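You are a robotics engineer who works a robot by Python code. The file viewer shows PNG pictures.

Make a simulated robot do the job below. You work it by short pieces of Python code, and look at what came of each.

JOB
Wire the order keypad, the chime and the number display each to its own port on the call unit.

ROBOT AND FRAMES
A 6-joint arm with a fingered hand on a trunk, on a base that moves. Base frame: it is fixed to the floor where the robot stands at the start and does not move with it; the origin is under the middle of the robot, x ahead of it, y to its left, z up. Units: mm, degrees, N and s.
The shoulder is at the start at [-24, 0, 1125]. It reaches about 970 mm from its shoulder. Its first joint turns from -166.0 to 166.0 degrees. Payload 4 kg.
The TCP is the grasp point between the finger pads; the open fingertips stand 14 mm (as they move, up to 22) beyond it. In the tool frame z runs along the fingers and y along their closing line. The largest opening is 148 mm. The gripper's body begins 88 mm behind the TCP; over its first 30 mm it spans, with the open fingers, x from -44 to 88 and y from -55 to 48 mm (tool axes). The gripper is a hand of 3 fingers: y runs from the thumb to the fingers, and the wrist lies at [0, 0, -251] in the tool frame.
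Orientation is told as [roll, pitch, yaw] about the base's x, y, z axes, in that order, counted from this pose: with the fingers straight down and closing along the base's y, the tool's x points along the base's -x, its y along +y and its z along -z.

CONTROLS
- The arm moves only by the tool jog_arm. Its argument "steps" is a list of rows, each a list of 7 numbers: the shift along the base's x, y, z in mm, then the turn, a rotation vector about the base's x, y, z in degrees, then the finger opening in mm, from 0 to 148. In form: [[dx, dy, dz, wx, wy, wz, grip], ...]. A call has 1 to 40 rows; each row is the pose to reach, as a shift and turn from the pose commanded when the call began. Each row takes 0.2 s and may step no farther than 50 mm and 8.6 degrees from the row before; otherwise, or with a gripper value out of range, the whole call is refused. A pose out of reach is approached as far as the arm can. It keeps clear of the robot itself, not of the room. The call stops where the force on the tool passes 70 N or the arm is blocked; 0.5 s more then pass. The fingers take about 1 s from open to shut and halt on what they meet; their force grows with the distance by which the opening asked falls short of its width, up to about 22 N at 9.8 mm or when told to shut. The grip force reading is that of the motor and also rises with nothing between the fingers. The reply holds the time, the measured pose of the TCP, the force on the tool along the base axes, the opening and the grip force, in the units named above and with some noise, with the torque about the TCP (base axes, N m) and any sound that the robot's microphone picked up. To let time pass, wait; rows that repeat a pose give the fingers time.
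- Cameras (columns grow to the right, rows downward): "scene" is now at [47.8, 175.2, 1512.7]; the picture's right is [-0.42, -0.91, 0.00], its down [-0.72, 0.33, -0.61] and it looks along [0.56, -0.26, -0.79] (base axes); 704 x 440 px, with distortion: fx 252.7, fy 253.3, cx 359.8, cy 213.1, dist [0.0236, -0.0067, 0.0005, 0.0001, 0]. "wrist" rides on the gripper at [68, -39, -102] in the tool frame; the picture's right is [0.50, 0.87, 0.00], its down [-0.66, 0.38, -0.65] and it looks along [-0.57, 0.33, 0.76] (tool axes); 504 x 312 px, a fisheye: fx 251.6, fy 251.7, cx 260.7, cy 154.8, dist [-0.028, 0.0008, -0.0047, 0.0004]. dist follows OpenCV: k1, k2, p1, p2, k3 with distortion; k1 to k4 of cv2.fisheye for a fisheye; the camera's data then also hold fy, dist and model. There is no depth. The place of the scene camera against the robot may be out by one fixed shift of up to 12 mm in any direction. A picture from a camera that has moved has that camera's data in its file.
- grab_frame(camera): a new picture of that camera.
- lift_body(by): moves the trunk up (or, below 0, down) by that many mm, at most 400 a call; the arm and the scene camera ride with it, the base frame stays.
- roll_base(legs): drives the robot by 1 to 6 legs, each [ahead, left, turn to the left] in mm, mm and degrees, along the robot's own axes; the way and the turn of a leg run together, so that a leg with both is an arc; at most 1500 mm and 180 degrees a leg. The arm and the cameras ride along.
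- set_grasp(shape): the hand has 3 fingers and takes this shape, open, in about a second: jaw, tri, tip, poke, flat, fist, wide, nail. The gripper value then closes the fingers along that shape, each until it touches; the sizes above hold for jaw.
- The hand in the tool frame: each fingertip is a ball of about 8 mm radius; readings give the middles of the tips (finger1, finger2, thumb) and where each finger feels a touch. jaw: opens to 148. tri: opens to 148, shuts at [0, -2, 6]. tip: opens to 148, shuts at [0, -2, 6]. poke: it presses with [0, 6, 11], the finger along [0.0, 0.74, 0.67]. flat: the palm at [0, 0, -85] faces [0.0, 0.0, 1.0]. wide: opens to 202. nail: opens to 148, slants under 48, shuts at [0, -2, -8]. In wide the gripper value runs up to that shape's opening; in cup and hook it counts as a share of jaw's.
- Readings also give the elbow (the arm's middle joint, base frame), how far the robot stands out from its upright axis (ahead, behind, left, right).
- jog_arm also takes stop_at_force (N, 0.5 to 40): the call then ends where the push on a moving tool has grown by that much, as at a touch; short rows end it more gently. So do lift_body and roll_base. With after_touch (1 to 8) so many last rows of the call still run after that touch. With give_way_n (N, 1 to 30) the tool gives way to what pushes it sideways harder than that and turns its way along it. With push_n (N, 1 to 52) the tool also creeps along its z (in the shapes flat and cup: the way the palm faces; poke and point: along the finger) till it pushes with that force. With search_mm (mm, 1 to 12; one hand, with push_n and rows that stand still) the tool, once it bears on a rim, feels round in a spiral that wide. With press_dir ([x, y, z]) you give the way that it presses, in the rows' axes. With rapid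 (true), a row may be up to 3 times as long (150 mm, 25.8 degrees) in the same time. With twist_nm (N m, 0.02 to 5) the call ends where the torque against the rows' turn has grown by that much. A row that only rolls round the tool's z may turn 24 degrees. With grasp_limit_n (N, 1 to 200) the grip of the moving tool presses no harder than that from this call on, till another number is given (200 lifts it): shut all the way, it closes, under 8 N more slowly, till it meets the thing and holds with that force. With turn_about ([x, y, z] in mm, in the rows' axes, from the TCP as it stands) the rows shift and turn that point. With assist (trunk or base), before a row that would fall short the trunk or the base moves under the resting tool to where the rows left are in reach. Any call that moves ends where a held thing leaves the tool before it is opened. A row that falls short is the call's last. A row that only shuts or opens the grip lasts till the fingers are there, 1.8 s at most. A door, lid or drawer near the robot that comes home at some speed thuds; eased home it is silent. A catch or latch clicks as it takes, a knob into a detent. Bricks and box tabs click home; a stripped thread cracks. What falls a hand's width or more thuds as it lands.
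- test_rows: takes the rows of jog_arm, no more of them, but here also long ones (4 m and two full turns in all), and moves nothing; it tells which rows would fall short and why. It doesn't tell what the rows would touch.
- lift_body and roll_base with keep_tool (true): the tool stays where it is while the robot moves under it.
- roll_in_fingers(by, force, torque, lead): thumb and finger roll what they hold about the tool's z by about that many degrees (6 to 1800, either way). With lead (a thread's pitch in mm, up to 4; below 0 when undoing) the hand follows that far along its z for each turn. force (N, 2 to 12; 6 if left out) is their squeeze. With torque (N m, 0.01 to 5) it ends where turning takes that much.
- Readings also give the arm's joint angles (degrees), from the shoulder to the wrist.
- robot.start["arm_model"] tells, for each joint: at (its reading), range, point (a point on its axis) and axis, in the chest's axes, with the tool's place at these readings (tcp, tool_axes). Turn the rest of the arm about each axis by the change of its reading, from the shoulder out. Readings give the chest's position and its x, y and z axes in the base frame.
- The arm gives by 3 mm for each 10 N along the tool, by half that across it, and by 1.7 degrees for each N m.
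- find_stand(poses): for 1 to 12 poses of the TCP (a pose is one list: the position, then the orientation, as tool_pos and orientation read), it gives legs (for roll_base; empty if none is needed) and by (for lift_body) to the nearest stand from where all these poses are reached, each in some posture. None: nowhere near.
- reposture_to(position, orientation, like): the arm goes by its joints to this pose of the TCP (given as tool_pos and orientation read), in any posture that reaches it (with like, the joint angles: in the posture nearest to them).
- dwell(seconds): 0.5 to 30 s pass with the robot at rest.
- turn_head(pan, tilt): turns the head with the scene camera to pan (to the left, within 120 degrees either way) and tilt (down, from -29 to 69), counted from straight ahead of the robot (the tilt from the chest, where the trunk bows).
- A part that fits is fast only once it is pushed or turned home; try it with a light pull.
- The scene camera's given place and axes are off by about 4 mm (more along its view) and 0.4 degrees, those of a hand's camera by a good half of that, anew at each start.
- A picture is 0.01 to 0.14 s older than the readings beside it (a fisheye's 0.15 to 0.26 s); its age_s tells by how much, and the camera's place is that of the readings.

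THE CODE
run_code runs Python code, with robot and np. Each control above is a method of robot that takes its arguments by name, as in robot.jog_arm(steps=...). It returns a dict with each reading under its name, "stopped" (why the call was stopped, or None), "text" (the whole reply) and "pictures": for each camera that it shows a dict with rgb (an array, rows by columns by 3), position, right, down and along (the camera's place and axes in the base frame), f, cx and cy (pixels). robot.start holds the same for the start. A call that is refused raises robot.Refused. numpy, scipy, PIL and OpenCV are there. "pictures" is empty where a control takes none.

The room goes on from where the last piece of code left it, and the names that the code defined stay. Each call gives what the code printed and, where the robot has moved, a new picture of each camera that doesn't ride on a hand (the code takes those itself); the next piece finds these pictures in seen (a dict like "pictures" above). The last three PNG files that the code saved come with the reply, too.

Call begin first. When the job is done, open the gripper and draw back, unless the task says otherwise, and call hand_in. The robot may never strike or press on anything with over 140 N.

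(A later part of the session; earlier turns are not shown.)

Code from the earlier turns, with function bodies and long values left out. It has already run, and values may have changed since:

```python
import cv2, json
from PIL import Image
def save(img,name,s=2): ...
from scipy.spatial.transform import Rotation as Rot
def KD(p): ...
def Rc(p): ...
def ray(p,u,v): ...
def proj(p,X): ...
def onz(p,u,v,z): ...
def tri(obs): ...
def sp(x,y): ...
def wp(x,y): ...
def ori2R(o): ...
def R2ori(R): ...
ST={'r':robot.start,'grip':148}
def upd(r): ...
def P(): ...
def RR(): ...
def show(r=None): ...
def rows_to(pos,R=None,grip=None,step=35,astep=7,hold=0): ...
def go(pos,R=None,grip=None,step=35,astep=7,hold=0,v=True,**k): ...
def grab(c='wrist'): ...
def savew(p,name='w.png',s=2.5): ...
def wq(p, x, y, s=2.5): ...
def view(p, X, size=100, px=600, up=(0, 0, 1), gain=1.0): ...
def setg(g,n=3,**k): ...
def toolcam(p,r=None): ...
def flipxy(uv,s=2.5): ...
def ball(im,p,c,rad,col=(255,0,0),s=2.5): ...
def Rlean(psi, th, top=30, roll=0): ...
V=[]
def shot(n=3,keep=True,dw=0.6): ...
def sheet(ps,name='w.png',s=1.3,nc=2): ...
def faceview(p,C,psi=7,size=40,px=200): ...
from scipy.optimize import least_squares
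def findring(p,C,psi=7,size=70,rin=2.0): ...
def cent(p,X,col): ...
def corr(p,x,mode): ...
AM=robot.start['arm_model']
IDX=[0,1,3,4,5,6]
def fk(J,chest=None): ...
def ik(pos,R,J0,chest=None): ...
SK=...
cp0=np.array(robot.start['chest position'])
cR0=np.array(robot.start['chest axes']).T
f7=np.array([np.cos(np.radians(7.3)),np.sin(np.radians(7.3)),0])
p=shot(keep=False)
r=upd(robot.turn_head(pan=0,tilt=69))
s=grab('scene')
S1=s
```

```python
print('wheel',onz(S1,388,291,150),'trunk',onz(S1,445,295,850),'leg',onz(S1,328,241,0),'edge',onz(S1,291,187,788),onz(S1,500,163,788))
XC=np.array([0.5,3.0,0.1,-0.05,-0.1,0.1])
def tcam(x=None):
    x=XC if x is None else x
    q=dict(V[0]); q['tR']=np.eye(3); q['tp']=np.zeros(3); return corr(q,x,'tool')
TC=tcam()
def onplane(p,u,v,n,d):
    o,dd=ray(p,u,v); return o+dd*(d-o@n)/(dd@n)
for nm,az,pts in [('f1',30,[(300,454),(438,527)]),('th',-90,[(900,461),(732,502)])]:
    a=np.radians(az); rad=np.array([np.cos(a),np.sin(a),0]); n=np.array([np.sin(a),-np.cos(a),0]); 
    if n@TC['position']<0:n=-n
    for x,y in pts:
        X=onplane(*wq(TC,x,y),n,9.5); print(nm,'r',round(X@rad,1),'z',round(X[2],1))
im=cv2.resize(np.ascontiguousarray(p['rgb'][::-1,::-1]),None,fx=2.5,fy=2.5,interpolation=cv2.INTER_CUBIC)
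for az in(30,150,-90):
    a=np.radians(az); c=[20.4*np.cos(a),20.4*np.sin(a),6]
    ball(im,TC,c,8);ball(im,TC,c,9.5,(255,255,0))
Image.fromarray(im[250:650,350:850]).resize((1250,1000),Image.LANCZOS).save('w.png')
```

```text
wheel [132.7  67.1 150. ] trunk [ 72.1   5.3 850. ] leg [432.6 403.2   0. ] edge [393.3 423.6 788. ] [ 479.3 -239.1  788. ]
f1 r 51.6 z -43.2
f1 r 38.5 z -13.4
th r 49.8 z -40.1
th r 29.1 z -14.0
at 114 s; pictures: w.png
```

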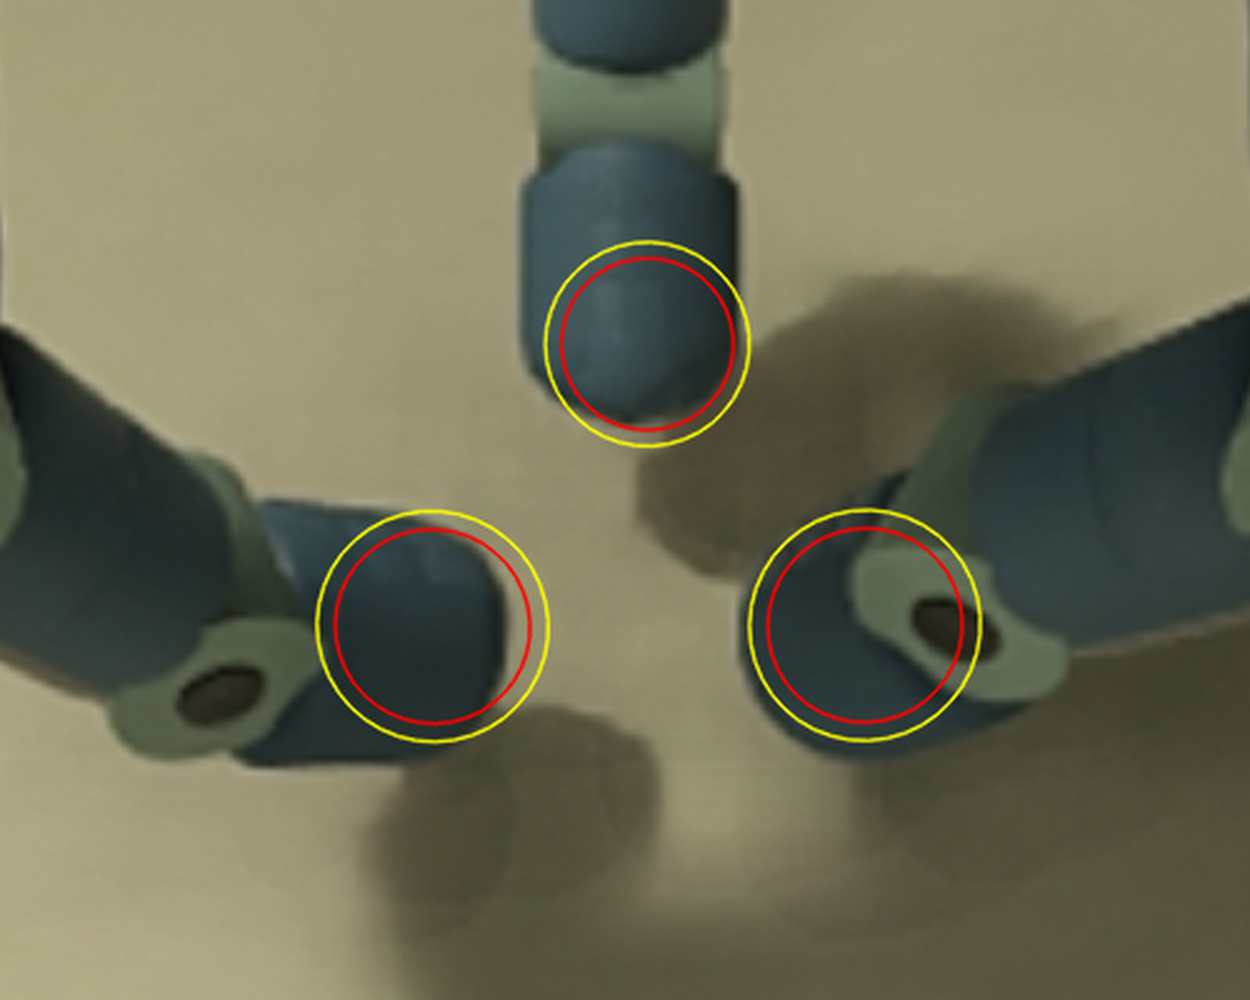

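```python
go([430,60,1000],Rlean(7,0,150),grip=100)
r=upd(robot.roll_base(legs=[[170,60,0]])); print(r['text'])
r=upd(robot.turn_head(pan=0,tilt=55))
```

```text
t 116.2 pos [429.8, 60.8, 1001.9] ori [0.2, 0.0, -23.0] F [0.1, -0.3, -0.1] M [-0.01, 0.01, 0.0] w 98.9 gf 0.1 stop None J [-7.9, 14.7, 0.0, 109.8, -1.3, 47.9, -58.3]
time_s: 118.0
tool_pos: [603.4, 122.0, 1001.6]
orientation: [0.1, 0.3, -22.9]
wrist_force: [0.4, 0.0, -0.7]
moment: [0.04, 0.0, -0.03]
gripper_width: 98.9
gripper_force: 0.0
shape: tri
fingertips: [[49.5, 29.0, 5.9], [-50.1, 29.4, 7.1], [0.1, -57.7, 6.5]]
joint angles: [-7.7, 14.8, 0.0, 109.7, -1.0, 48.1, -58.6]
elbow: [325.8, 80.1, 1457.2]
trunk travel left (down, up): [-273.0, 43.0]
robot x, y, heading: [173.4, 57.9, 0.2]
stands out: [512.0, 279.0, 335.0, 260.0]
chest position: [119.6, 60.1, 1126.9]
chest axes: [[0.9909, 0.0032, -0.1344], [-0.0033, 1.0, -0.0001], [0.1344, 0.0005, 0.9909]]
head pan, tilt: [0.1, 68.7]
at 119 s; pictures: scene
```

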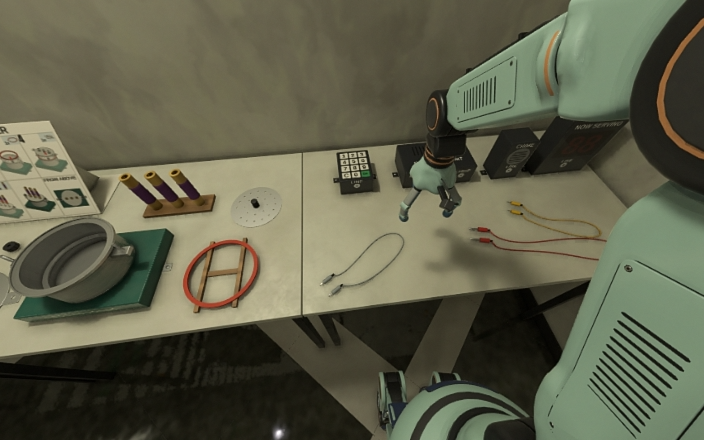

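```python
def full(r=None):
    r=r or ST['r']
    skip=('trunk travel','robot x','stands out','chest','head pan','elbow','joints allow','shape')
    print(' | '.join(l for l in r['text'].split('\n') if not l.startswith(skip)))
go([700,190,870],Rlean(7,0,150),grip=24)
go([700,190,820],Rlean(7,0,150),hold=2)
r=go([700,190,785],step=3,stop_at_force=3,v=False); full()
r=upd(robot.dwell(seconds=1)); full()
p=shot(keep=False); savew(p)
```

```text
t 121.0 pos [701.0, 189.1, 871.6] ori [0.1, 0.1, -22.8] F [0.5, 0.3, -0.9] M [0.01, -0.03, -0.01] w 24.2 gf 0.0 stop None J [-13.0, 40.1, 0.0, 89.2, -2.4, 43.2, -52.3]
t 122.0 pos [700.7, 189.8, 819.1] ori [0.1, 0.1, -22.8] F [0.2, 0.7, -0.5] M [0.0, 0.02, -0.01] w 23.7 gf 0.0 stop None J [-13.0, 45.7, 0.0, 88.6, -2.6, 38.3, -52.0]
time_s: 124.5 | tool_pos: [699.5, 190.3, 795.3] | orientation: [0.1, 0.0, -22.8] | wrist_force: [-0.2, -0.5, -0.2] | moment: [0.0, -0.03, 0.0] | gripper_width: 24.3 | gripper_force: 0.0 | fingertips: [[17.0, 10.1, 6.1], [-16.5, 11.5, 6.7], [0.5, -19.3, 6.2]] | touch: [-, -, [-0.9, -21.9, 14.8]] | joint angles: [-12.9, 48.4, 0.0, 88.0, -2.8, 36.2, -51.9] | stopped in row 10: the force on the tool changed by as much as was asked; the commanded pose now lies on the row's line, as far along as the tool got
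time_s: 125.5 | tool_pos: [699.7, 190.6, 795.1] | orientation: [0.1, 0.1, -22.8] | wrist_force: [0.0, -0.4, 0.3] | mean force: [-0.06, -0.04, 0.42] | moment: [-0.01, 0.0, -0.01] | gripper_width: 24.9 | gripper_force: 0.0 | fingertips: [[17.0, 10.1, 6.1], [-17.8, 10.7, 6.1], [0.5, -19.3, 6.2]] | joint angles: [-12.9, 48.2, 0.0, 88.2, -2.8, 36.1, -51.9]
at 126 s; pictures: scene, w.png
```

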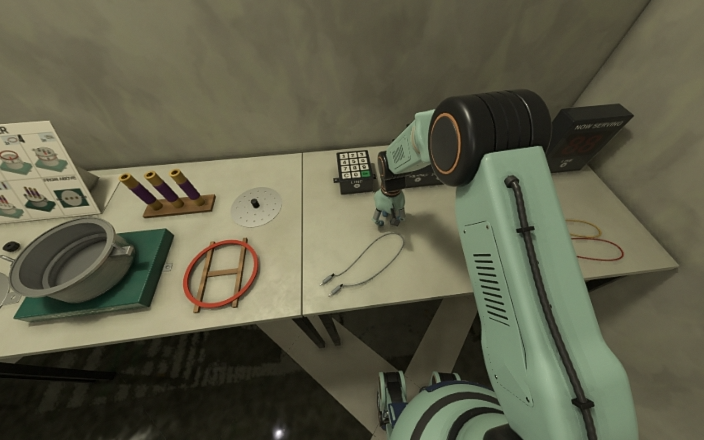

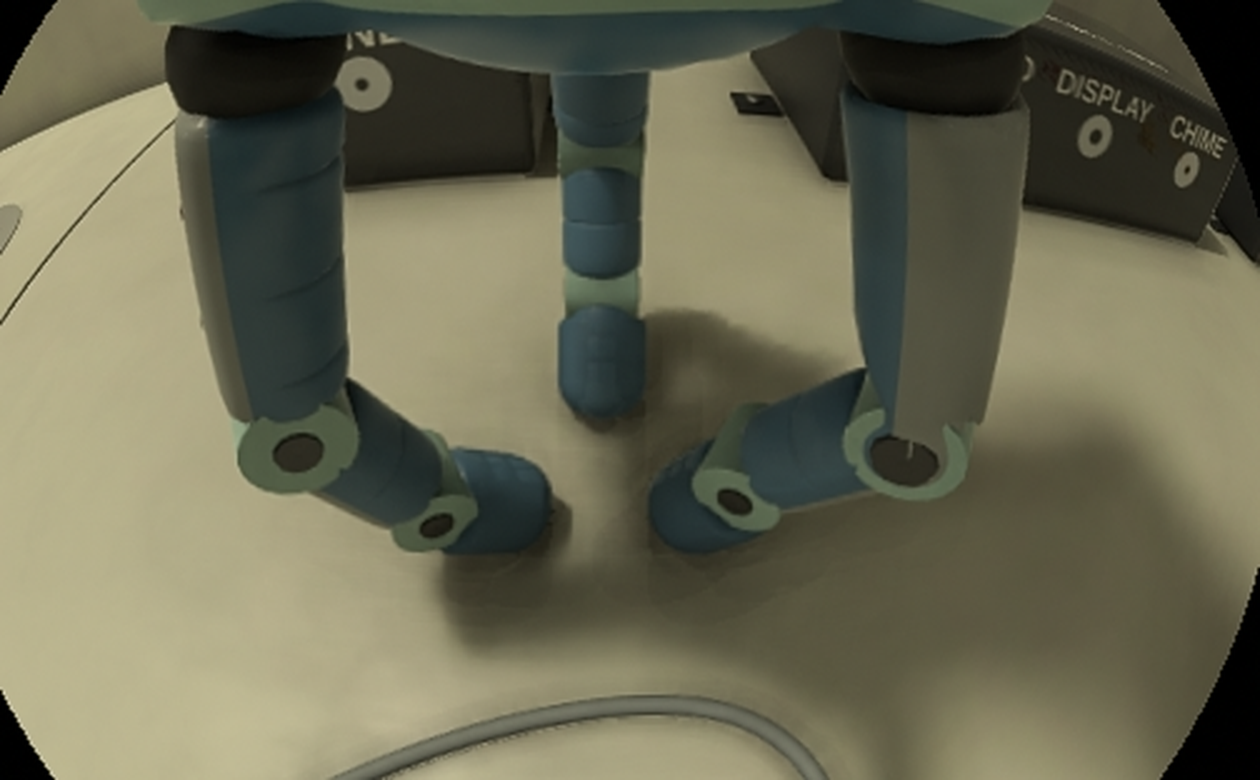

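```python
V.append(p); TZ=780.5
go([690,190,880],Rlean(7,0,150),grip=70)
go([470,350,870],ori2R([0,0,-45])); pa=shot()
go([480,350,840],ori2R([0,0,-100])); pb=shot()
def topview(p,C,z,size=120,px=720,psi=0):
    ps=np.radians(psi); r=np.array([np.sin(ps),-np.cos(ps),0]); d=-np.array([np.cos(ps),np.sin(ps),0])
    g=(np.arange(px)-(px-1)/2)/px*size
    U,Vv=np.meshgrid(g,g); Q=np.array([C[0],C[1],z],float)+U[...,None]*r+Vv[...,None]*d
    m=proj(p,Q.reshape(-1,3)).reshape(px,px,2).astype(np.float32)
    return cv2.remap(np.ascontiguousarray(p['rgb']),m[...,0],m[...,1],cv2.INTER_CUBIC),Q
XC=np.array([-0.8,3.0,0.1,-0.05,0.0,0.1]); TC=tcam()
def cw(p): return corr(p,XC,'tool')
def gridtop(p,C,z,size=120,px=720,gain=1.2):
    im,Q=topview(p,C,z,size,px); im=np.clip(im*gain,0,255).astype(np.uint8).copy(); s=px/size
    for x in range(int(np.ceil((C[0]-size/2)/10))*10,int(C[0]+size/2),10):
        v=int(round((px-1)/2-(x-C[0])*s)); cv2.putText(im,str(x),(2,v+4),0,.4,(255,0,0),1,cv2.LINE_AA)
        for y in range(int(np.ceil((C[1]-size/2)/10))*10,int(C[1]+size/2),10):
            u=int(round((px-1)/2-(y-C[1])*s)); cv2.circle(im,(u,v),1,(0,0,255),-1)
    for y in range(int(np.ceil((C[1]-size/2)/10))*10,int(C[1]+size/2),10):
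        u=int(round((px-1)/2-(y-C[1])*s)); cv2.putText(im,str(y),(u-12,12),0,.4,(255,0,0),1,cv2.LINE_AA)
    return im
save(np.hstack([gridtop(cw(q),[470,350],TZ+6) for q in(pa,pb)]),'t.png',1)
sheet([pa,pb])
```

```text
t 127.1 pos [691.0, 188.6, 882.3] ori [-0.4, -0.2, -23.4] F [0.0, 0.6, 0.9] M [-0.03, -0.03, -0.03] w 69.6 gf 0.2 stop None J [-13.6, 37.8, 0.0, 91.7, -3.2, 43.2, -50.6]
t 129.1 pos [466.8, 351.9, 869.5] ori [0.3, 0.1, -44.9] F [-0.4, 0.0, 0.2] M [0.0, 0.0, 0.0] w 69.3 gf 0.0 stop None J [-42.6, 28.4, 0.0, 119.5, -11.6, 26.6, 7.9]
t 131.6 pos [481.4, 349.8, 838.9] ori [-0.2, 0.1, -100.1] F [-0.2, -0.3, -0.1] M [0.05, -0.01, 0.0] w 69.3 gf 0.1 stop None J [-40.6, 33.2, 0.0, 117.0, -11.8, 24.4, 61.4]
at 132 s; pictures: scene, t.png, w.png
```

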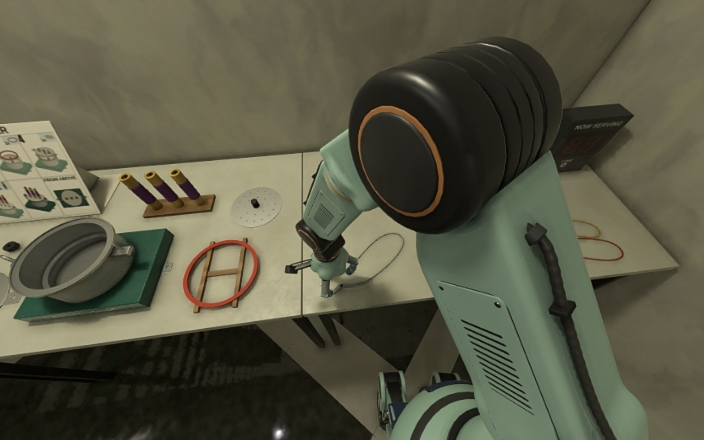

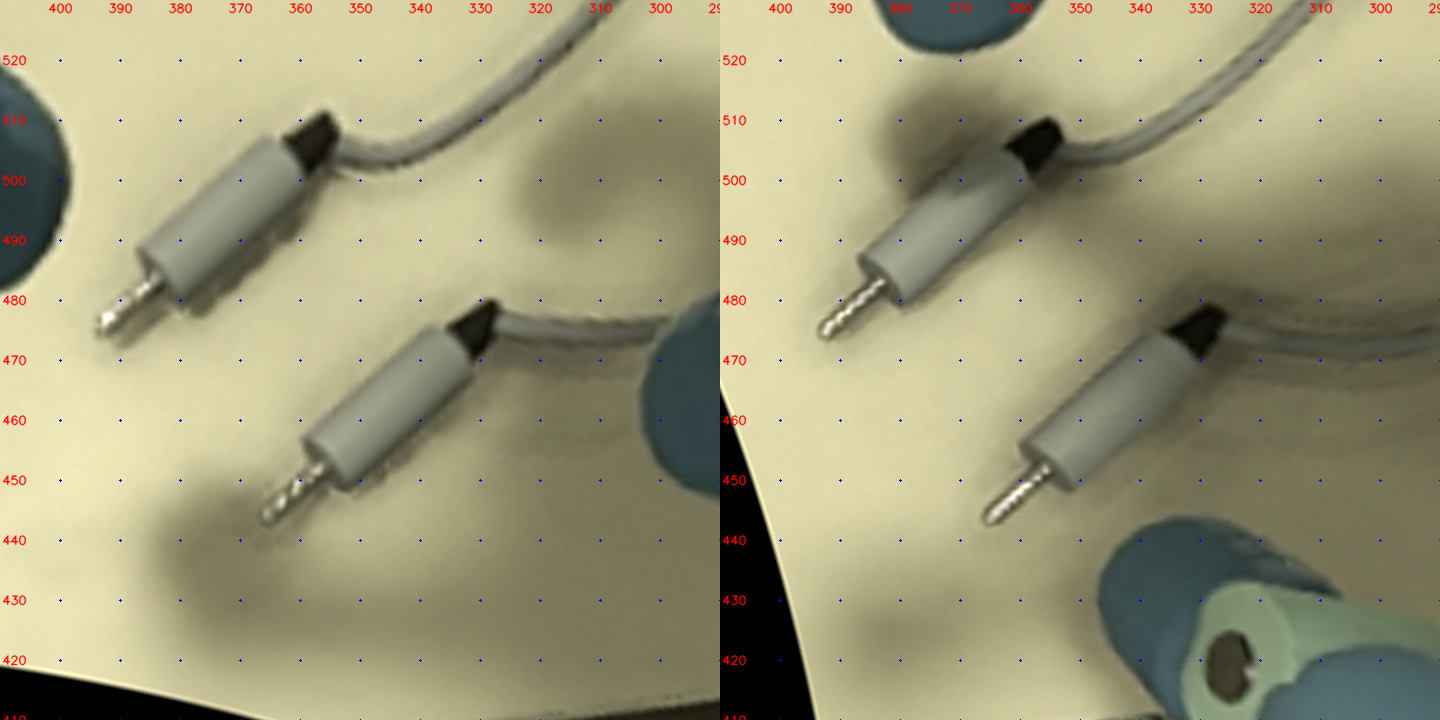

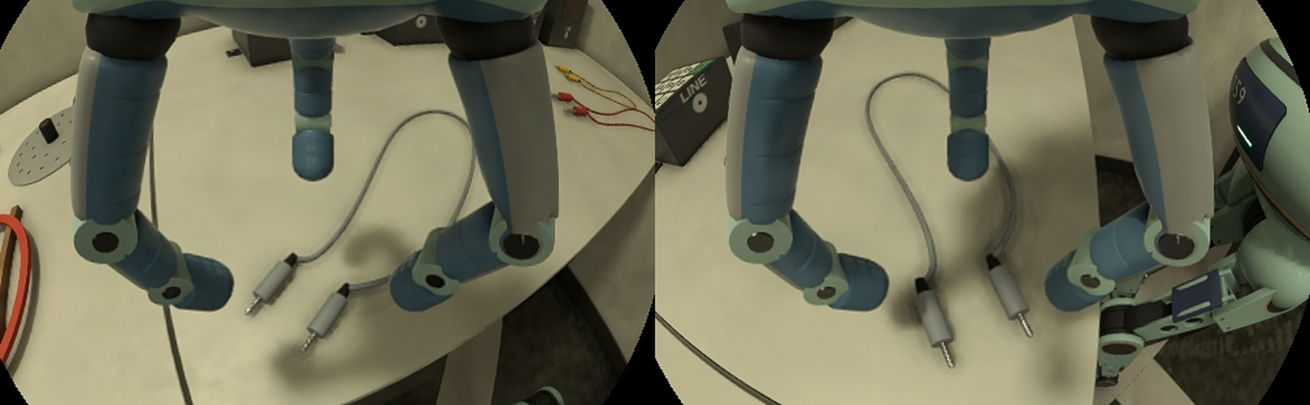

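```python
def trace(ways,J0,n=8,chest=None):
    J=np.array(J0,float)
    for (p0,a0),(p1,a1) in zip(ways[:-1],ways[1:]):
        for k in range(1,n+1):
            s=k/n; pos=np.array(p0)*(1-s)+np.array(p1)*s; a=np.array(a0)*(1-s)+np.array(a1)*s
            Jn,e=ik(pos,Rlean(*a),J,chest); J=J+((Jn-J+180)%360-180)
            if k%2==0: print(pos,a,J[IDX],round(e,1))
    return J
print(ST['r']['joint angles'])
for top in (30,-90):
  print('top',top)
  J,e=ik([499,365,795],Rlean(132,55,top),[-30,40,0,100,-90,70,30]); print(J,e)
  trace([([499,365,795],[132,55,top]),([520,340,850],[132,55,top]),([760,285,850],[7,55,top]),([790,290,828],[7,55,top]),([820,70,828],[7,55,top])],J)
```

```text
[-40.6, 33.2, 0.0, 117.1, -11.9, 24.3, 61.3]
top 30
[ -16.5   57.2    0.    95.1 -126.9  -63.8   81.5] 1.3059053780492548e-09
[504.2 358.8 808.8] [132.  55.  30.] [ -15.8   55.5   95.4 -128.   -64.9   82.5] 0.0
[509.5 352.5 822.5] [132.  55.  30.] [ -15.    53.9   95.7 -129.   -66.1   83.4] 0.0
[514.8 346.2 836.2] [132.  55.  30.] [ -14.3   52.3   95.8 -130.   -67.3   84.4] 0.0
[520. 340. 850.] [132.  55.  30.] [ -13.5   50.7   95.8 -131.   -68.6   85.4] 0.0
[580.  326.2 850. ] [100.8  55.   30. ] [  -7.4   46.9  106.8 -106.   -57.2   82.4] 0.0
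[640.  312.5 850. ] [69.5 55.  30. ] [ -7.7  44.1 116.9 -69.6 -49.3  72.6] 0.0
[700.  298.8 850. ] [38.2 55.  30. ] [-15.2  43.5 120.3 -24.5 -46.1  62.2] 0.0
[760. 285. 850.] [ 7. 55. 30.] [-25.2  46.4 110.9  25.7 -41.6  48.1] 0.0
[767.5 286.2 844.5] [ 7. 55. 30.] [-24.9  47.6 109.1  25.7 -41.   47.9] 0.0
[775.  287.5 839. ] [ 7. 55. 30.] [-24.6  48.8 107.3  25.6 -40.4  47.6] 0.0
[782.5 288.8 833.5] [ 7. 55. 30.] [-24.4  50.  105.5  25.6 -39.7  47.3] 0.0
[790. 290. 828.] [ 7. 55. 30.] [-24.1  51.2 103.6  25.6 -39.1  47. ] 0.0
[797.5 235.  828. ] [ 7. 55. 30.] [-17.8  50.  106.4  16.1 -39.7  51.8] 0.0
[805. 180. 828.] [ 7. 55. 30.] [-11.2  49.4 107.9   6.9 -40.   56. ] 0.0
[812.5 125.  828. ] [ 7. 55. 30.] [ -4.6  49.2 108.   -2.3 -39.9  60. ] 0.0
[820.  70. 828.] [ 7. 55. 30.] [  2.   49.6 106.7 -11.6 -39.3  64.2] 0.0
top -90
[-16.5  57.2   0.   95.1  53.1  63.8  21.5] 2.0707895150358897e-13
[504.2 358.8 808.8] [132.  55. -90.] [-15.8  55.5  95.5  52.   64.9  22.5] 0.0
[509.5 352.5 822.5] [132.  55. -90.] [-15.   53.9  95.7  51.   66.1  23.4] 0.0
[514.8 346.2 836.2] [132.  55. -90.] [-14.3  52.3  95.8  50.   67.3  24.4] 0.0
[520. 340. 850.] [132.  55. -90.] [-13.5  50.7  95.8  49.   68.6  25.3] 0.0
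[580.  326.2 850. ] [100.8  55.  -90. ] [ -7.4  46.9 106.8  74.   57.2  22.4] 0.0
[640.  312.5 850. ] [ 69.5  55.  -90. ] [ -7.7  44.1 116.9 110.5  49.3  12.6] 0.0
[700.  298.8 850. ] [ 38.2  55.  -90. ] [-15.3  43.5 120.3 155.5  46.1   2.2] 0.0
[760. 285. 850.] [  7.  55. -90.] [-25.2  46.4 110.9 205.7  41.6 -11.9] 0.0
[767.5 286.2 844.5] [  7.  55. -90.] [-24.9  47.6 109.1 205.7  41.  -12.1] 0.0
[775.  287.5 839. ] [  7.  55. -90.] [-24.7  48.8 107.3 205.6  40.4 -12.4] 0.0
[782.5 288.8 833.5] [  7.  55. -90.] [-24.4  50.  105.5 205.6  39.7 -12.7] 0.0
[790. 290. 828.] [  7.  55. -90.] [-24.1  51.2 103.6 205.6  39.1 -13. ] 0.0
[797.5 235.  828. ] [  7.  55. -90.] [-17.8  50.  106.4 196.1  39.7  -8.2] 0.0
[805. 180. 828.] [  7.  55. -90.] [-11.3  49.4 107.9 186.9  40.   -4. ] 0.0
[812.5 125.  828. ] [  7.  55. -90.] [ -4.6  49.2 108.  177.7  39.9   0. ] 0.0
[820.  70. 828.] [  7.  55. -90.] [  2.   49.6 106.8 168.4  39.3   4.2] 0.0
at 132 s; pictures: none, as the robot has not moved
```

```python
go([600,300,980],ori2R([0,0,-100]),grip=24)
Rr=Rlean(69,55)
J,e=ik([620,320,960],Rr,[-7.7,35,0,116,-69,-49,72]); print(J,e)
r=upd(robot.reposture_to(position=[620,320,960],orientation=[float(x) for x in R2ori(Rr)],like=[float(x) for x in J])); show()
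that=np.array([np.cos(np.radians(30)),np.sin(np.radians(30)),0])
def Mt(r=15): return -0.5*r*that+np.array([0,0,6.])
def dirv(psi): return np.array([np.cos(np.radians(psi)),np.sin(np.radians(psi)),0])
def pinchpos(X,R,r=15): return np.array(X,float)-R@Mt(r)
```

```text
t 134.0 pos [600.6, 298.4, 980.0] ori [-0.1, -0.1, -100.4] F [0.7, 0.7, 0.2] M [-0.02, 0.0, 0.02] w 23.8 gf 0.0 stop None J [-28.6, 23.9, 0.0, 99.9, -5.0, 49.7, 42.2]
[ -9.5  26.5   0.  124.5 -75.9 -45.5  85.2] 2.147452860123379e-12
t 136.5 pos [619.7, 319.1, 959.2] ori [35.4, 45.2, -65.8] F [-0.3, 0.2, -0.9] M [-0.02, 0.0, -0.01] w 23.8 gf 0.0 stop None J [-9.6, 26.5, 0.0, 124.5, -75.9, -45.4, 85.2]
at 136 s; pictures: scene
```

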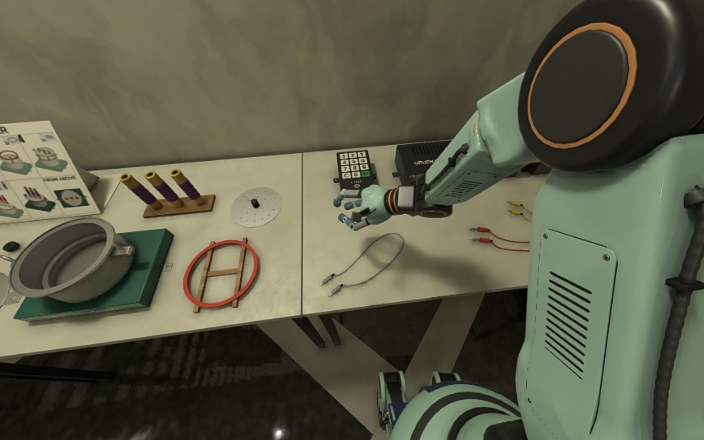

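```python
psi=132.2; front=np.array([483,383.3,TZ+5.3]); G=front-dirv(psi)*24
Rg=Rlean(psi,55)
go(pinchpos(G+[0,0,100],Rg),Rg)
go(pinchpos(G+[0,0,38],Rg),Rg,hold=1)
pa=shot(); show()
savew(pa); save(gridtop(cw(pa),[480,360],TZ+5.3),'t.png',1)
```

```text
t 138.9 pos [499.0, 366.9, 898.8] ori [35.4, 44.9, -2.9] F [-0.4, 0.8, 0.3] M [0.0, 0.04, 0.0] w 23.8 gf 0.0 stop None J [-17.1, 43.6, 0.0, 101.2, -129.2, -67.9, 88.1]
t 139.8 pos [500.6, 364.9, 831.2] ori [35.5, 45.5, -2.4] F [0.1, -0.2, 0.3] M [0.0, 0.03, 0.02] w 23.8 gf 0.1 stop None J [-16.6, 52.8, 0.0, 96.8, -128.3, -65.8, 84.0]
t 140.4 pos [500.7, 365.1, 831.4] ori [35.4, 45.3, -2.5] F [-0.8, -0.3, -0.3] M [0.01, -0.04, -0.02] w 23.8 gf 0.1 stop None J [-16.6, 52.7, 0.0, 96.9, -128.3, -65.7, 84.1]
at 140 s; pictures: scene, w.png, t.png
```

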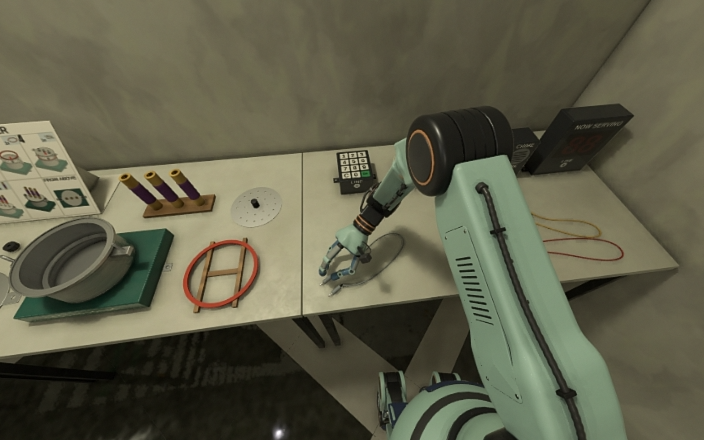

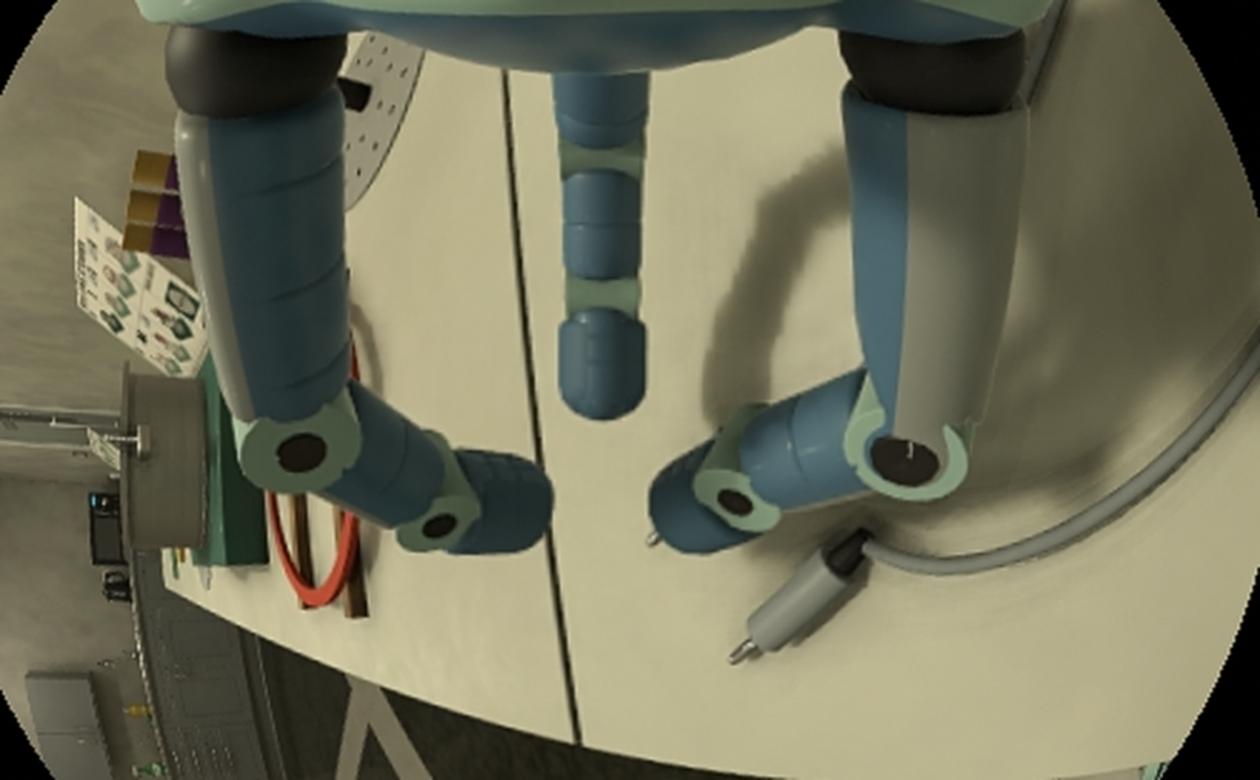

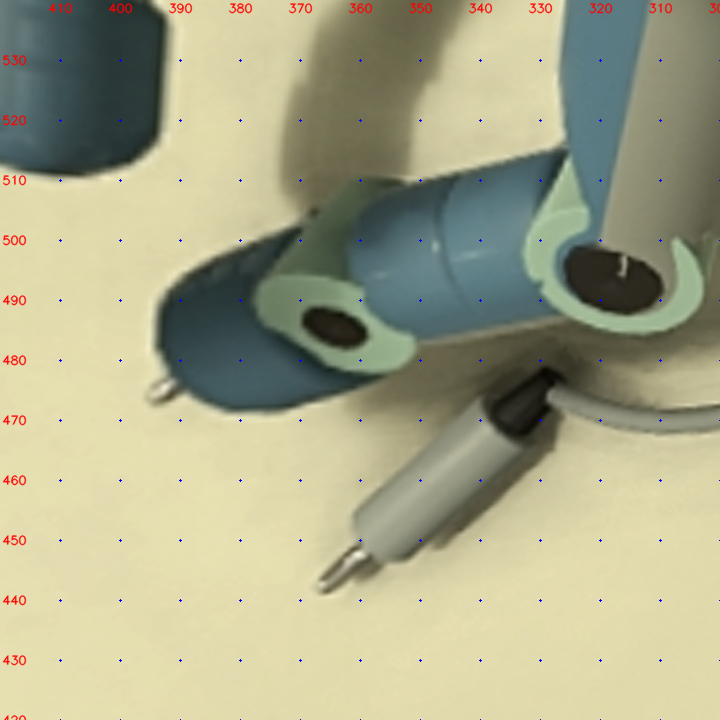

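```python
im=cv2.resize(np.ascontiguousarray(pa['rgb'][::-1,::-1]),None,fx=2.5,fy=2.5,interpolation=cv2.INTER_CUBIC)
for az,rr in((30,11),(150,15),(-90,15)):
    a=np.radians(az); ball(im,TC,[rr*np.cos(a),rr*np.sin(a),6],9,(255,255,0))
for th,col in((35,(0,255,0)),(45,(0,255,255)),(55,(255,0,0)),(70,(255,0,255))):
    t=np.radians(th); f=that*np.cos(t)+np.array([0,0,np.sin(t)]); u=that*np.sin(t)-np.array([0,0,np.cos(t)])
    pts=[Mt()-3.4*u+f*s for s in(-6,24,38)]
    q=flipxy(proj(TC,pts)); cv2.polylines(im,[q.astype(np.int32)],False,col,1); 
    for x in q: cv2.circle(im,tuple(int(v) for v in x),3,col,-1)
Image.fromarray(im[250:650,350:850]).resize((1000,800),Image.LANCZOS).save('w.png')
```

```text
at 140 s; pictures: w.png
```

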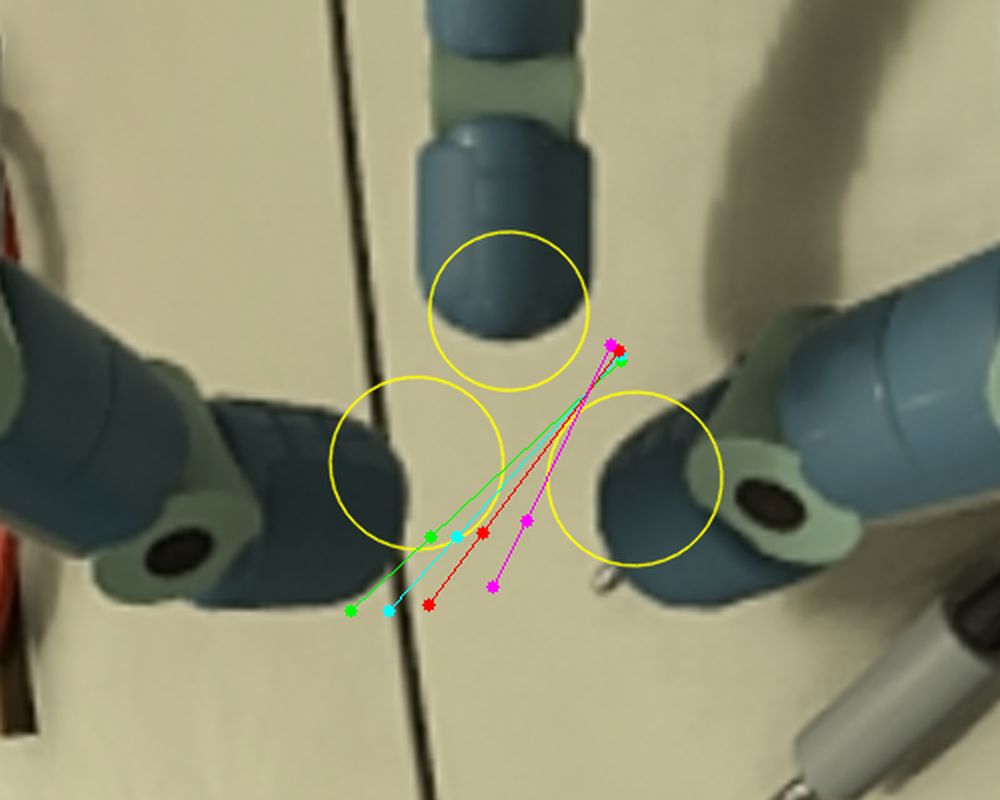

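```python
G=G+[-0.5,0.7,0]
go(pinchpos(G+[0,0,20],Rg),Rg,hold=2,step=10)
pa=shot(keep=False)
go(pinchpos(G+[0,0,9],Rg),Rg,hold=1,step=3,stop_at_force=3); full()
pb=shot(keep=False)
def crop(p,s=2.0,box=(330,230,900,700)):
    im=cv2.resize(np.ascontiguousarray(p['rgb'][::-1,::-1]),None,fx=2.5,fy=2.5,interpolation=cv2.INTER_CUBIC)
    im=im[box[1]:box[3],box[0]:box[2]]
    return cv2.resize(im,None,fx=s,fy=s,interpolation=cv2.INTER_CUBIC)
save(np.hstack([crop(pa,1.25),crop(pb,1.25)]),'w.png',1)
save(gridtop(cw(pb),[490,370],TZ+5.3,80),'t.png',1)
print([P()+RR()@np.array(t) for t in ST['r']['fingertips']])
```

```text
t 141.3 pos [499.5, 365.1, 815.3] ori [36.1, 45.5, -2.5] F [-0.5, 0.9, 0.8] M [0.02, -0.01, -0.03] w 23.8 gf 0.0 stop None J [-16.5, 54.8, 0.0, 96.3, -127.1, -64.9, 82.4]
t 143.1 pos [499.9, 366.4, 805.2] ori [35.4, 44.9, -2.5] F [-0.1, -0.9, 1.3] M [-0.01, 0.03, -0.01] w 23.8 gf 0.1 stop None J [-16.7, 56.0, 0.0, 95.7, -127.4, -64.0, 81.9]
time_s: 143.1 | tool_pos: [499.9, 366.4, 805.2] | orientation: [35.4, 44.9, -2.5] | wrist_force: [-0.1, -0.9, 1.3] | moment: [-0.01, 0.03, -0.01] | gripper_width: 23.8 | gripper_force: 0.1 | fingertips: [[17.5, 10.4, 6.1], [-17.4, 9.3, 6.0], [-0.4, -20.0, 5.8]] | joint angles: [-16.7, 56.0, 0.0, 95.7, -127.4, -64.0, 81.9]
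[array([488.7, 378.9, 818.4]), array([512.9, 376.9, 793.4]), array([488. , 354. , 793.5])]
at 144 s; pictures: scene, w.png, t.png
```

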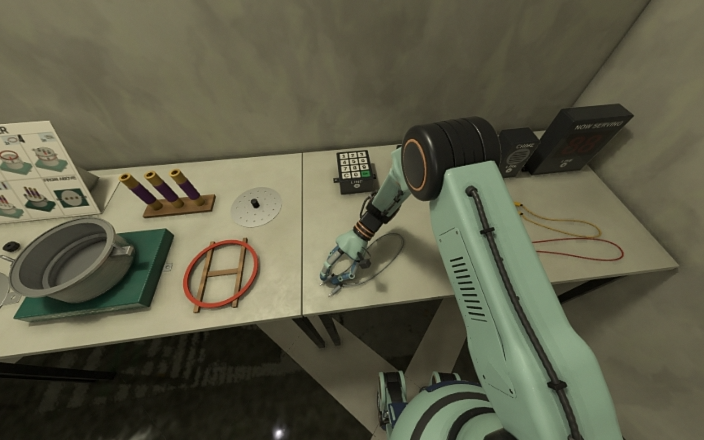

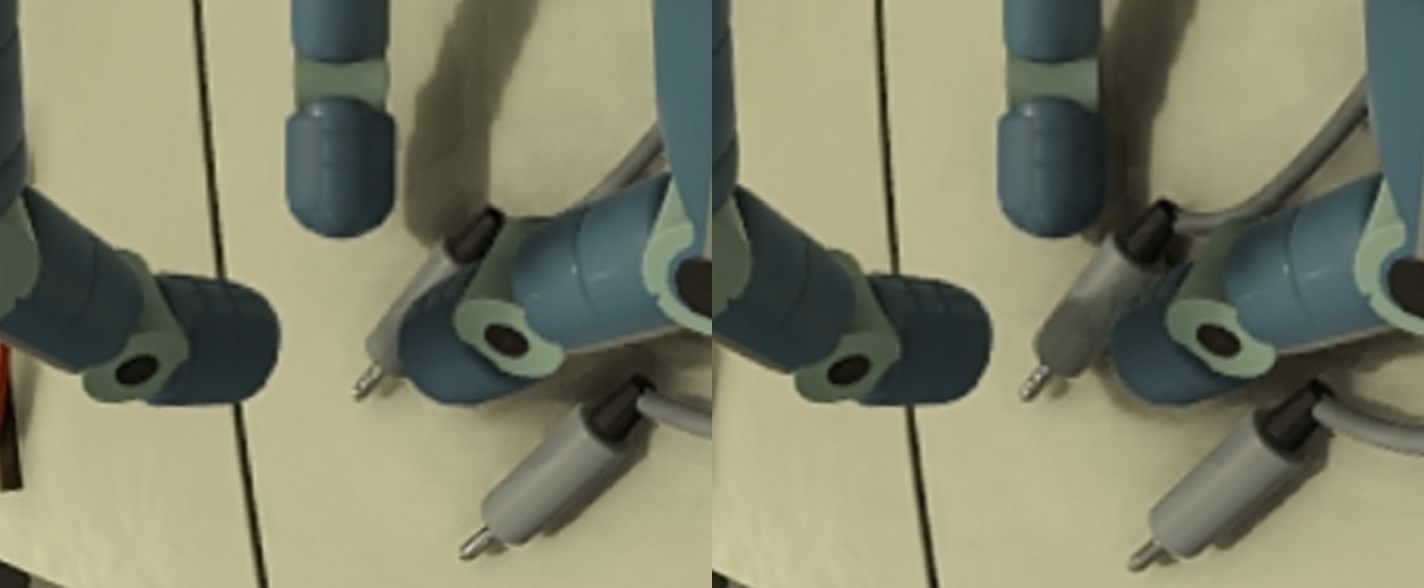

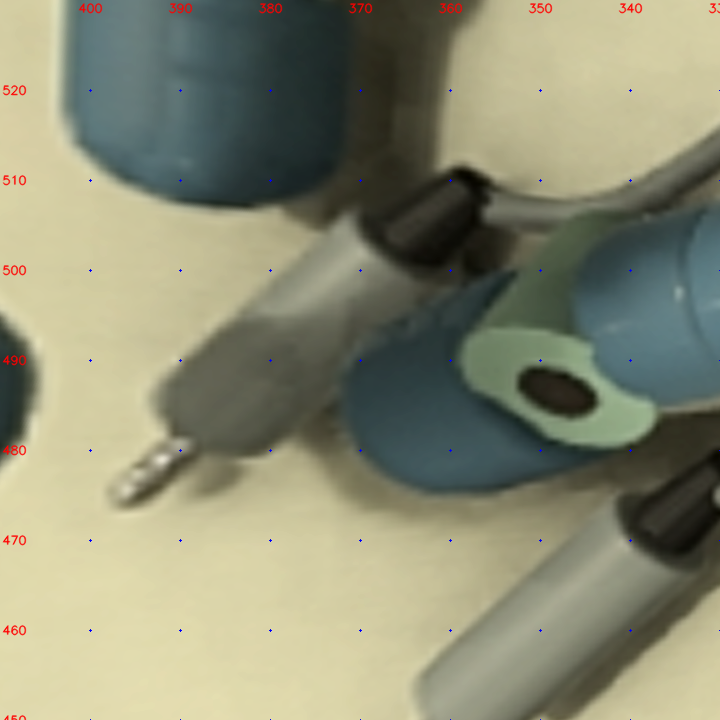

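```python
def rel(d,n=None,w=(0,0,0),grip=None,hold=0,step=1.5,v=True,**k):
    d=np.array(d,float); w=np.array(w,float)
    n=n or int(max(1,np.ceil(np.linalg.norm(d)/step),np.ceil(np.linalg.norm(w)/3)))
    if grip is not None: ST['grip']=grip
    rows=[[*map(float,d*(i+1)/n),*map(float,w*(i+1)/n),float(ST['grip'])] for i in range(n)]
    rows+=[rows[-1]]*hold
    r=upd(robot.jog_arm(steps=rows,**k))
    if v: full()
    return r
rel([0,0,-8],step=1,stop_at_force=2.5)
pb=shot(keep=False); full()
save(crop(pb,1.5),'w.png',1)
save(gridtop(cw(pb),[490,370],TZ+5.3,80),'t.png',1)
print([P()+RR()@np.array(t) for t in ST['r']['fingertips']])
```

```text
time_s: 145.4 | tool_pos: [497.7, 366.0, 801.0] | orientation: [35.4, 45.0, -2.4] | wrist_force: [-0.6, 0.7, 1.1] | moment: [-0.01, -0.05, 0.01] | gripper_width: 23.8 | gripper_force: 0.0 | fingertips: [[17.5, 10.4, 6.1], [-17.4, 9.3, 6.0], [-0.4, -20.0, 5.8]] | touch: [-, -, [-4.8, -21.1, 14.6]] | joint angles: [-16.7, 56.4, 0.0, 95.6, -127.3, -63.8, 81.6] | stopped in row 6: the force on the tool changed by as much as was asked; the commanded pose now lies on the row's line, as far along as the tool got
time_s: 146.0 | tool_pos: [497.7, 366.0, 801.0] | orientation: [35.4, 45.0, -2.5] | wrist_force: [0.7, -0.5, 1.2] | mean force: [-0.1, -0.2, 0.52] | moment: [0.01, 0.0, 0.04] | gripper_width: 23.8 | gripper_force: 0.1 | fingertips: [[17.5, 10.4, 6.1], [-17.4, 9.3, 6.0], [-0.4, -20.0, 5.8]] | touch: [-, -, [-5.1, -20.9, 14.9]] | joint angles: [-16.7, 56.4, 0.0, 95.7, -127.3, -63.8, 81.6]
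[array([486.6, 378.5, 814.1]), array([510.8, 376.5, 789. ]), array([485.9, 353.6, 789.2])]
at 146 s; pictures: scene, w.png, t.png
```

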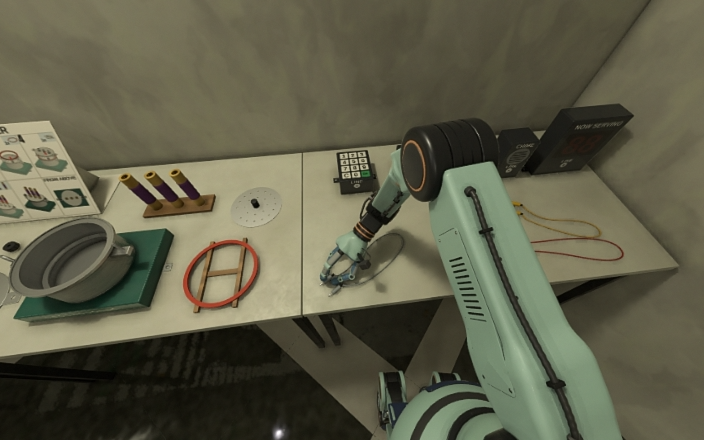

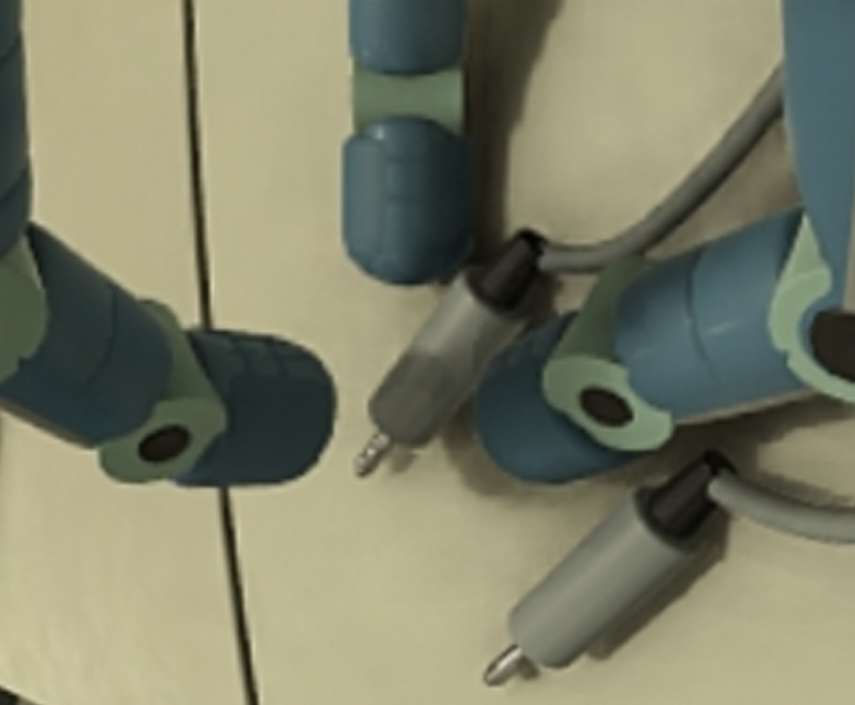

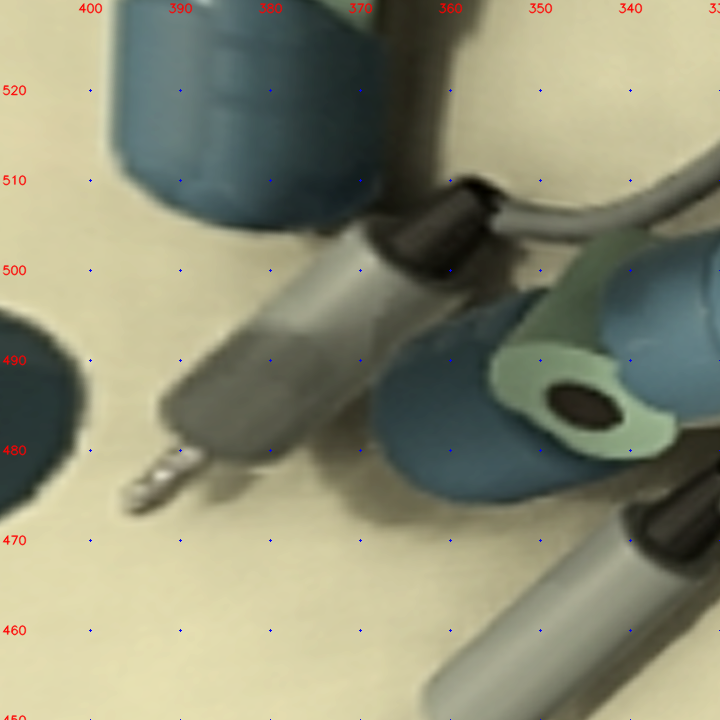

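```python
nrm=np.array([0.74,0.67,0])
rel(nrm*2+dirv(psi)*1.2+[0,0,0.5],n=2,hold=1,v=False)
rel([0,0,0],grip=18,hold=2)
rel([0,0,-5],step=1,stop_at_force=2.5)
pa=shot(keep=False)
rel([0,0,-0.8],grip=13,hold=4)
pb=shot(keep=False); full()
save(np.hstack([crop(pa,1.25),crop(pb,1.25)]),'w.png',1)
```

```text
time_s: 148.1 | tool_pos: [500.2, 367.5, 801.8] | orientation: [35.3, 44.8, -2.4] | wrist_force: [1.0, -0.2, 0.1] | mean force: [0.17, 0.19, 0.77] | moment: [0.02, -0.01, -0.01] | gripper_width: 16.8 | gripper_force: 0.1 | fingertips: [[15.0, 7.1, 5.2], [-14.0, 8.2, 5.7], [0.3, -16.9, 5.8]] | joint angles: [-16.9, 56.4, 0.0, 95.3, -127.2, -63.9, 81.9] | stopped in row 2: the held thing left the tool; the commanded pose is now the measured one
time_s: 149.4 | tool_pos: [499.1, 368.0, 800.1] | orientation: [35.3, 44.8, -2.4] | wrist_force: [0.1, -0.5, 0.5] | moment: [-0.01, 0.02, 0.0] | gripper_width: 17.9 | gripper_force: 0.0 | fingertips: [[14.7, 7.6, 6.2], [-14.5, 8.0, 6.3], [0.3, -16.9, 5.8]] | touch: [-, -, [-5.0, -18.1, 14.9]] | joint angles: [-16.9, 56.7, 0.0, 95.2, -127.2, -63.8, 81.8] | stopped in row 4: the force on the tool changed by as much as was asked; the commanded pose now lies on the row's line, as far along as the tool got
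time_s: 151.5 | tool_pos: [499.8, 368.1, 798.8] | orientation: [35.3, 44.8, -2.4] | wrist_force: [-0.5, -0.5, 0.8] | mean force: [0.04, -0.2, 0.22] | moment: [-0.01, 0.01, -0.02] | gripper_width: 12.3 | gripper_force: 0.3 | fingertips: [[9.8, 6.2, 4.8], [-10.4, 6.8, 5.2], [0.6, -13.7, 6.2]] | touch: [-, [-10.0, 1.4, 6.4], [-4.3, -9.3, 6.8]] | joint angles: [-16.9, 56.7, 0.0, 95.1, -127.2, -63.8, 81.8]
time_s: 152.1 | tool_pos: [499.7, 368.1, 798.8] | orientation: [35.3, 44.8, -2.4] | wrist_force: [-0.8, 0.0, 0.6] | mean force: [0.12, -0.02, 1.08] | moment: [0.0, -0.03, -0.04] | gripper_width: 13.9 | gripper_force: 3.1 | fingertips: [[11.5, 7.0, 5.8], [-12.0, 6.4, 6.7], [0.0, -14.1, 5.3]] | touch: [-, [-9.9, 0.6, 7.5], [-5.1, -9.0, 6.6]] | joint angles: [-16.9, 56.7, 0.0, 95.1, -127.2, -63.8, 81.8]
at 152 s; pictures: scene, w.png
```

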